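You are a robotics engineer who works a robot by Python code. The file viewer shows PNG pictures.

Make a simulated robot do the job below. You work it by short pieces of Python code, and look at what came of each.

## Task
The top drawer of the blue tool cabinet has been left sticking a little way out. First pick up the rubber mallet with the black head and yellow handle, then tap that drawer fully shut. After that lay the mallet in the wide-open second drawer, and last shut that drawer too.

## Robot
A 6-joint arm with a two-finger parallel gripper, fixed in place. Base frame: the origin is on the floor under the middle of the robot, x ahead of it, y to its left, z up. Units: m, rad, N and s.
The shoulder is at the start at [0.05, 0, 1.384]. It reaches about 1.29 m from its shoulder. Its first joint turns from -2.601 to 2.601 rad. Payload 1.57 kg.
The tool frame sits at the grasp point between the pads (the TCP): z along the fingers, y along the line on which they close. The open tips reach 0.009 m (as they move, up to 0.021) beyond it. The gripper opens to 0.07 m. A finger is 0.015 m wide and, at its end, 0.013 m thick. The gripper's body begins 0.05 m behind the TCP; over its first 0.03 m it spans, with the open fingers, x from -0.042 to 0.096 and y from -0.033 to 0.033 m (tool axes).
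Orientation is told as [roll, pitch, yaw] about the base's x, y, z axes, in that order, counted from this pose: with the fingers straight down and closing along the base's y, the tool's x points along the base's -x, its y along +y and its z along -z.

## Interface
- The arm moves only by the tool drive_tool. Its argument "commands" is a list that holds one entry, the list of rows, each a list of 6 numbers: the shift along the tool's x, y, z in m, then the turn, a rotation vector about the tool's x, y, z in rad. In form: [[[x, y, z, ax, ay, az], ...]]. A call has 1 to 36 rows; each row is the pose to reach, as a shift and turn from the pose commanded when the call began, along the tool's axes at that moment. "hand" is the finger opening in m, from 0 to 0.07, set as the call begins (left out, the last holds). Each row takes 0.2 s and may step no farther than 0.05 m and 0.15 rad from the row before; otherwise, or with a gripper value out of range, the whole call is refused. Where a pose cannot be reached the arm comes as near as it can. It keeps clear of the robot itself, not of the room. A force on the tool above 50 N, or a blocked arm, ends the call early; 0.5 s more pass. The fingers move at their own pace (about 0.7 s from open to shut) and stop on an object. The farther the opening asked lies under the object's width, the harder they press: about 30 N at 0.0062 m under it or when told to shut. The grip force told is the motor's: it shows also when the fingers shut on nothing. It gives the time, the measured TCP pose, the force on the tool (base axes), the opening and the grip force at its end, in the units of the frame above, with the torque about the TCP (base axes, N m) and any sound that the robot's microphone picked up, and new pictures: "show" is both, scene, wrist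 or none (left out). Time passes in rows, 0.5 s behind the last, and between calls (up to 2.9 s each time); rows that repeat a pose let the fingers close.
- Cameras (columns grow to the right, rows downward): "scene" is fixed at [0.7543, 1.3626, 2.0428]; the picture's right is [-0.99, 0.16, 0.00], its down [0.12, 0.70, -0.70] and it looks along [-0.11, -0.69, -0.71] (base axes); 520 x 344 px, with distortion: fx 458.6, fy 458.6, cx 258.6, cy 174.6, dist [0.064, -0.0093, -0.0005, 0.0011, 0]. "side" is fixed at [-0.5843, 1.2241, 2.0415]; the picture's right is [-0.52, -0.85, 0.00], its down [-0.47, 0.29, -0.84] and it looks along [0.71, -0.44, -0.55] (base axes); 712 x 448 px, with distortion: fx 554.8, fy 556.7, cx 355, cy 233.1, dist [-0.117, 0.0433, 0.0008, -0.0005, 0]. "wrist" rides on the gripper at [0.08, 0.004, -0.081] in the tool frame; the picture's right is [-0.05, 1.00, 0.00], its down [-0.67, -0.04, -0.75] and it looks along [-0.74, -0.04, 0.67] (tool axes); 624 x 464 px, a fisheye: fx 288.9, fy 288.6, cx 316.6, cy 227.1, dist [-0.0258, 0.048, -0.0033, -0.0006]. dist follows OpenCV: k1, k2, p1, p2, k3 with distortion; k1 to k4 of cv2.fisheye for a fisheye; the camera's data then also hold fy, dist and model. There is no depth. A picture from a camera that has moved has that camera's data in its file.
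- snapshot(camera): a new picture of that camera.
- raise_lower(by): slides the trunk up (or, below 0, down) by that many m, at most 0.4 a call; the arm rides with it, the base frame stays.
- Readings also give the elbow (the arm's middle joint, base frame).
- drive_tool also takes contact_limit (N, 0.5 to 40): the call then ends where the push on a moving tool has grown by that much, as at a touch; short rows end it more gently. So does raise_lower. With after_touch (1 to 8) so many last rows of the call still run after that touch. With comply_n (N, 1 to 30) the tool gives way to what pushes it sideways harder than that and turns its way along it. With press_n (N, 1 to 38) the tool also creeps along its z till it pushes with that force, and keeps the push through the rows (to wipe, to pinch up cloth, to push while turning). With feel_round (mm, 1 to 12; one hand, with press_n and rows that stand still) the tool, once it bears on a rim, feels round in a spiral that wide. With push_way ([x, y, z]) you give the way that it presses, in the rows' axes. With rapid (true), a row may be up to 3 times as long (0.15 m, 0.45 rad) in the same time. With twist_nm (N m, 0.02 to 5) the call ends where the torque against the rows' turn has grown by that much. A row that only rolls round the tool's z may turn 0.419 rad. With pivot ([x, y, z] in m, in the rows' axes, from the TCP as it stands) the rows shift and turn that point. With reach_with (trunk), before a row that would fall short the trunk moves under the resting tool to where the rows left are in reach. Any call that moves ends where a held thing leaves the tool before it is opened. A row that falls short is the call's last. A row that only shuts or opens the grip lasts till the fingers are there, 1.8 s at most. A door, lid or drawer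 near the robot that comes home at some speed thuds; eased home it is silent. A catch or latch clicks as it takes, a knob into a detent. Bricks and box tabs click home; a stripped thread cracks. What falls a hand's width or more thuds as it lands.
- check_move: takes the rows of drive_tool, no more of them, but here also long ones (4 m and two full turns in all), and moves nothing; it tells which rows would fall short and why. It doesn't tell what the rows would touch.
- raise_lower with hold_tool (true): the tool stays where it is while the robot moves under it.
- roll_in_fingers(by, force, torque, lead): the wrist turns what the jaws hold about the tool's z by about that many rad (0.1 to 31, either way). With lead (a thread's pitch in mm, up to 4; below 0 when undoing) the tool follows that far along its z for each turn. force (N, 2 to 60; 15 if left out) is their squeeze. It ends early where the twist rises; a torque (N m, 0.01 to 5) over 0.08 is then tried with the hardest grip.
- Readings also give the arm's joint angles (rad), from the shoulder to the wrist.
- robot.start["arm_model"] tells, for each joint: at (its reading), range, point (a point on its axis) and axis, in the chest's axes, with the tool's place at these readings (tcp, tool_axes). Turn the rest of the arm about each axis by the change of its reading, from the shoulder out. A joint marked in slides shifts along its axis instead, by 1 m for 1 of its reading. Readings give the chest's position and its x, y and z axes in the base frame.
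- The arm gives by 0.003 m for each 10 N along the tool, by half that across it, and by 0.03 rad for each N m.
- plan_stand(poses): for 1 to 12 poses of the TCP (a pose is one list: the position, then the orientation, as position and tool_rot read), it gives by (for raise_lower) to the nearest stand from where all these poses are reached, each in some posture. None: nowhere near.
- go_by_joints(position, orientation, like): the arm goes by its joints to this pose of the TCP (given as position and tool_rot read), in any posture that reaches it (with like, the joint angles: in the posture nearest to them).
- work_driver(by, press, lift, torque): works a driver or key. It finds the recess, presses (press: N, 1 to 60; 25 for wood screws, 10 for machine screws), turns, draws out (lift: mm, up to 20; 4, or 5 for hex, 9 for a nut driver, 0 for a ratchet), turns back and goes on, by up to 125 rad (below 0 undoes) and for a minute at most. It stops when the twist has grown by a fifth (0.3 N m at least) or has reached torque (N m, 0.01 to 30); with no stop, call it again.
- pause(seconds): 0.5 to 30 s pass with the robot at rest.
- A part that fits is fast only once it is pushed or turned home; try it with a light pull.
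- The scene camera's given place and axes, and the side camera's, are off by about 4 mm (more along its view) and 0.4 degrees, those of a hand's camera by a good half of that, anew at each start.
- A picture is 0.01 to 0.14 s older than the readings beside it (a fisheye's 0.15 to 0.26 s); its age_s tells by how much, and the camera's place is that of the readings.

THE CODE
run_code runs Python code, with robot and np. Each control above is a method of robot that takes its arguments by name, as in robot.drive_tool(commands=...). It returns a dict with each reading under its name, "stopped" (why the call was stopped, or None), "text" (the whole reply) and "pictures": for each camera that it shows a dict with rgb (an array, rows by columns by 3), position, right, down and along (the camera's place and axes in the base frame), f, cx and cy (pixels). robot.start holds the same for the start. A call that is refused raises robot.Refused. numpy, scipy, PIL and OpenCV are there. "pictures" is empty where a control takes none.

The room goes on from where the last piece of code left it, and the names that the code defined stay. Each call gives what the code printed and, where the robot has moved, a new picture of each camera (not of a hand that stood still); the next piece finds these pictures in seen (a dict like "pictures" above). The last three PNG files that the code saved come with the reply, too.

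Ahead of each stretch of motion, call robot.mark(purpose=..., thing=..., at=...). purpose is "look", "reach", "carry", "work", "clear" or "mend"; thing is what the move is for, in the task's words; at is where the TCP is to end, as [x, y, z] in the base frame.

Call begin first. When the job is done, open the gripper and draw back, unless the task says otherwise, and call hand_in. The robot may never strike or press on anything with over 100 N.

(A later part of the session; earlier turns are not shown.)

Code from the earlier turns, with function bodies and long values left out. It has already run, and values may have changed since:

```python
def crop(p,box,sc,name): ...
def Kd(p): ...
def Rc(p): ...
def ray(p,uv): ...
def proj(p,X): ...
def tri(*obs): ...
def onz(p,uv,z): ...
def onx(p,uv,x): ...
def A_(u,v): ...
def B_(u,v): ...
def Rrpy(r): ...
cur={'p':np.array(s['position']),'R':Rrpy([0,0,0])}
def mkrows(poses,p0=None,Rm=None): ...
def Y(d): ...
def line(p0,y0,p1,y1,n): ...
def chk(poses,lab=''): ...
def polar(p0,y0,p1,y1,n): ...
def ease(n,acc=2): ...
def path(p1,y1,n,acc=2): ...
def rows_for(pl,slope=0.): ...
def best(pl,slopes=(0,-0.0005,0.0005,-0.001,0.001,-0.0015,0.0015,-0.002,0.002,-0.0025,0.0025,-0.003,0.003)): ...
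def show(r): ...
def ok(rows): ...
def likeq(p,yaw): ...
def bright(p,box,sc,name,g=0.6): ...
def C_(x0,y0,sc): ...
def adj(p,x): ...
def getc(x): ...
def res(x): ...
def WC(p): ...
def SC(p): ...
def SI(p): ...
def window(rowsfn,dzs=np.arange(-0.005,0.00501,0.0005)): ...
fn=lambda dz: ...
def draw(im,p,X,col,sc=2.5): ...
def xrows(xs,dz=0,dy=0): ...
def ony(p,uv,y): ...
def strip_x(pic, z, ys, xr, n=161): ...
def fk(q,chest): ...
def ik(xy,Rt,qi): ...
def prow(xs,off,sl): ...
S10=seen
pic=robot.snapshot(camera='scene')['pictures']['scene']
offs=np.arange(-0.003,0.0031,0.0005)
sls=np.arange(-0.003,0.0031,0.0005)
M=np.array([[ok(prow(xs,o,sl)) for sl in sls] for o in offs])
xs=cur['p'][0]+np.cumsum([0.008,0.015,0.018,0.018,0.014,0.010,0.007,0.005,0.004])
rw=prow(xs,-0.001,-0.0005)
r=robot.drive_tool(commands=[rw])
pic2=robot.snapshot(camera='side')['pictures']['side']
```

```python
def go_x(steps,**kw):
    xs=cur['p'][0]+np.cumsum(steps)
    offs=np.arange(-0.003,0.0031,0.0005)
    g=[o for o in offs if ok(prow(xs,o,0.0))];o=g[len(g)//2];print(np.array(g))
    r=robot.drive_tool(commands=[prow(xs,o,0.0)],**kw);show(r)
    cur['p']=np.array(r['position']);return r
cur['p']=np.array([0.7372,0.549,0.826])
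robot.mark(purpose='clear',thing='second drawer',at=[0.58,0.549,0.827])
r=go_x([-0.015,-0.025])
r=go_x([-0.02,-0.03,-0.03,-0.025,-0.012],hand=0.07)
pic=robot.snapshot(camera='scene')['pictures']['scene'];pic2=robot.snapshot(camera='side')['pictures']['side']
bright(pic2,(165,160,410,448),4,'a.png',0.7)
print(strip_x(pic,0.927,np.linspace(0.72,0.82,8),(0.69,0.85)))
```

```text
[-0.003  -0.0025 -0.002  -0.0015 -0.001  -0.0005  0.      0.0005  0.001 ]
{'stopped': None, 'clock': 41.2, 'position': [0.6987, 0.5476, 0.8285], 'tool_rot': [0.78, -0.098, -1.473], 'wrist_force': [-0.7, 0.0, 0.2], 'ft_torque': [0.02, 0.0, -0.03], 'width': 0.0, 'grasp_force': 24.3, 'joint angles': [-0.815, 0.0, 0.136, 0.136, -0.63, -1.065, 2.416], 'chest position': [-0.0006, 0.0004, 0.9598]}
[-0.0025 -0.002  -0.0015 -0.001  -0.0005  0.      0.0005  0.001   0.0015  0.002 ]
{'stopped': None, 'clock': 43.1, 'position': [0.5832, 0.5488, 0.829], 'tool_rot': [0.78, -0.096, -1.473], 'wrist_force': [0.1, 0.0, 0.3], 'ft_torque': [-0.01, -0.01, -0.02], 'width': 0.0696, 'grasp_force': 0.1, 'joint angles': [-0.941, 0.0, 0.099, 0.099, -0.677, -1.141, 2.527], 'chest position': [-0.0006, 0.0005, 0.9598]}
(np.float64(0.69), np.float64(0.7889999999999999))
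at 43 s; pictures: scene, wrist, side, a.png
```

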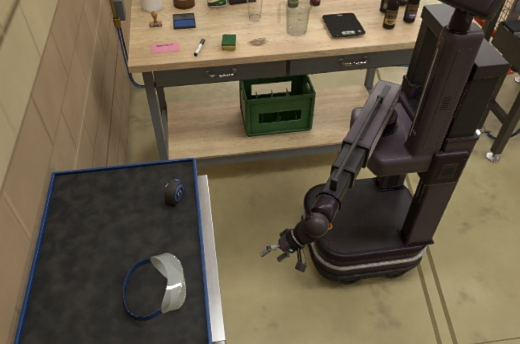

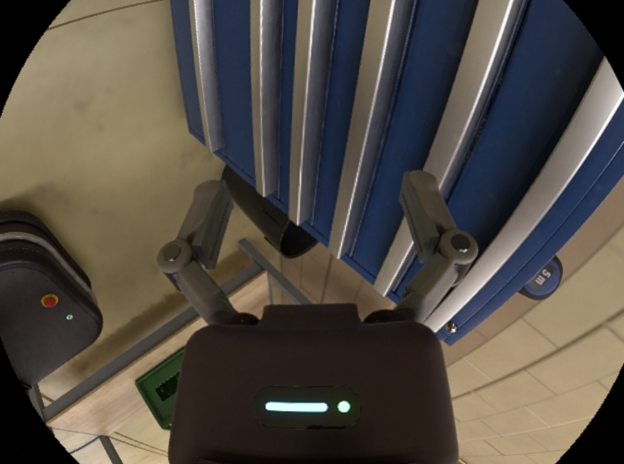

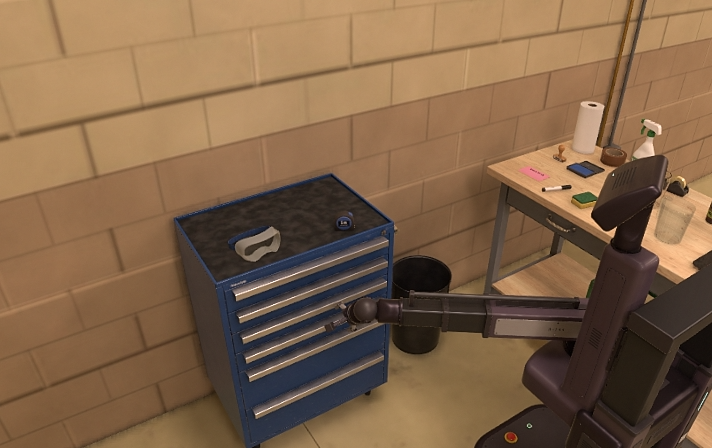

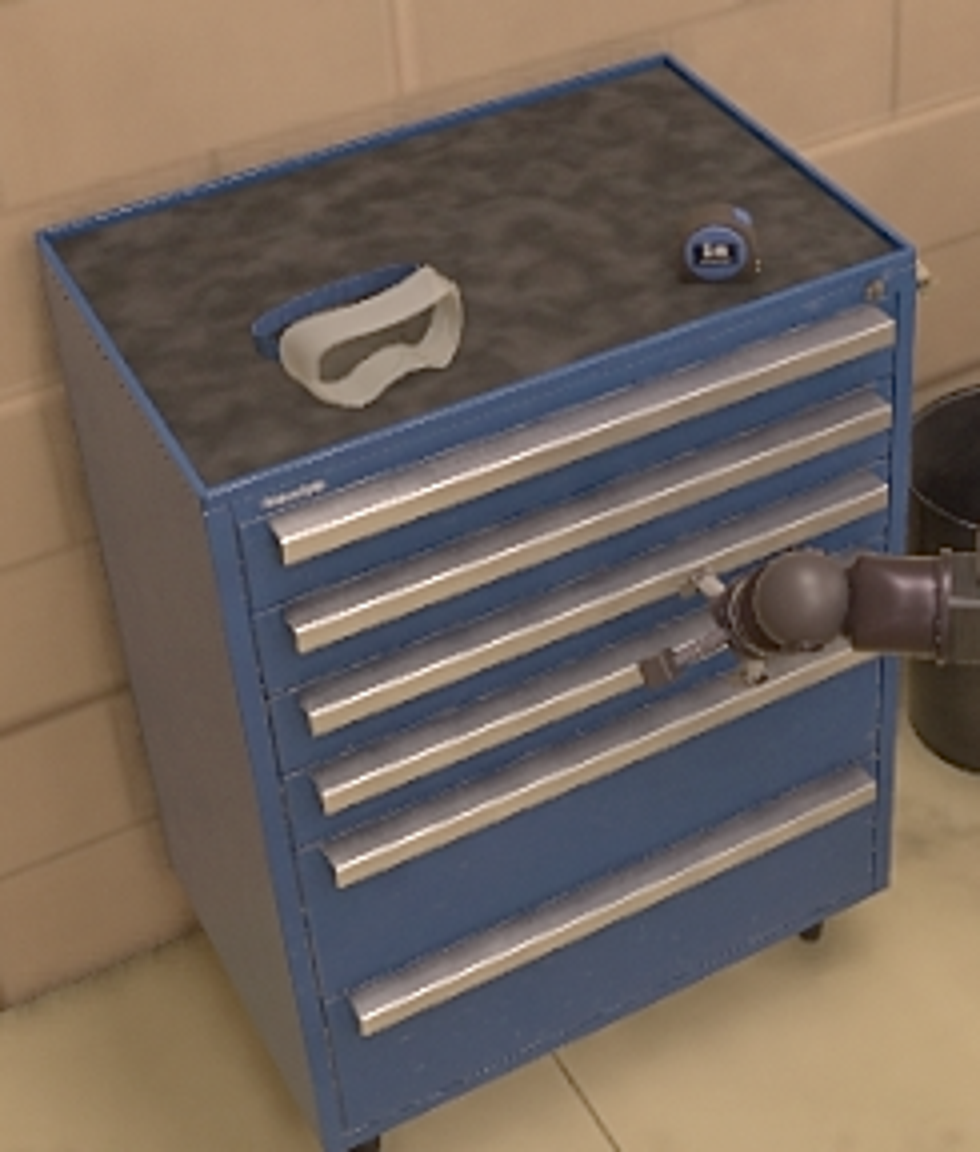

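Request:
hand_in()

```text
Handed in.
```

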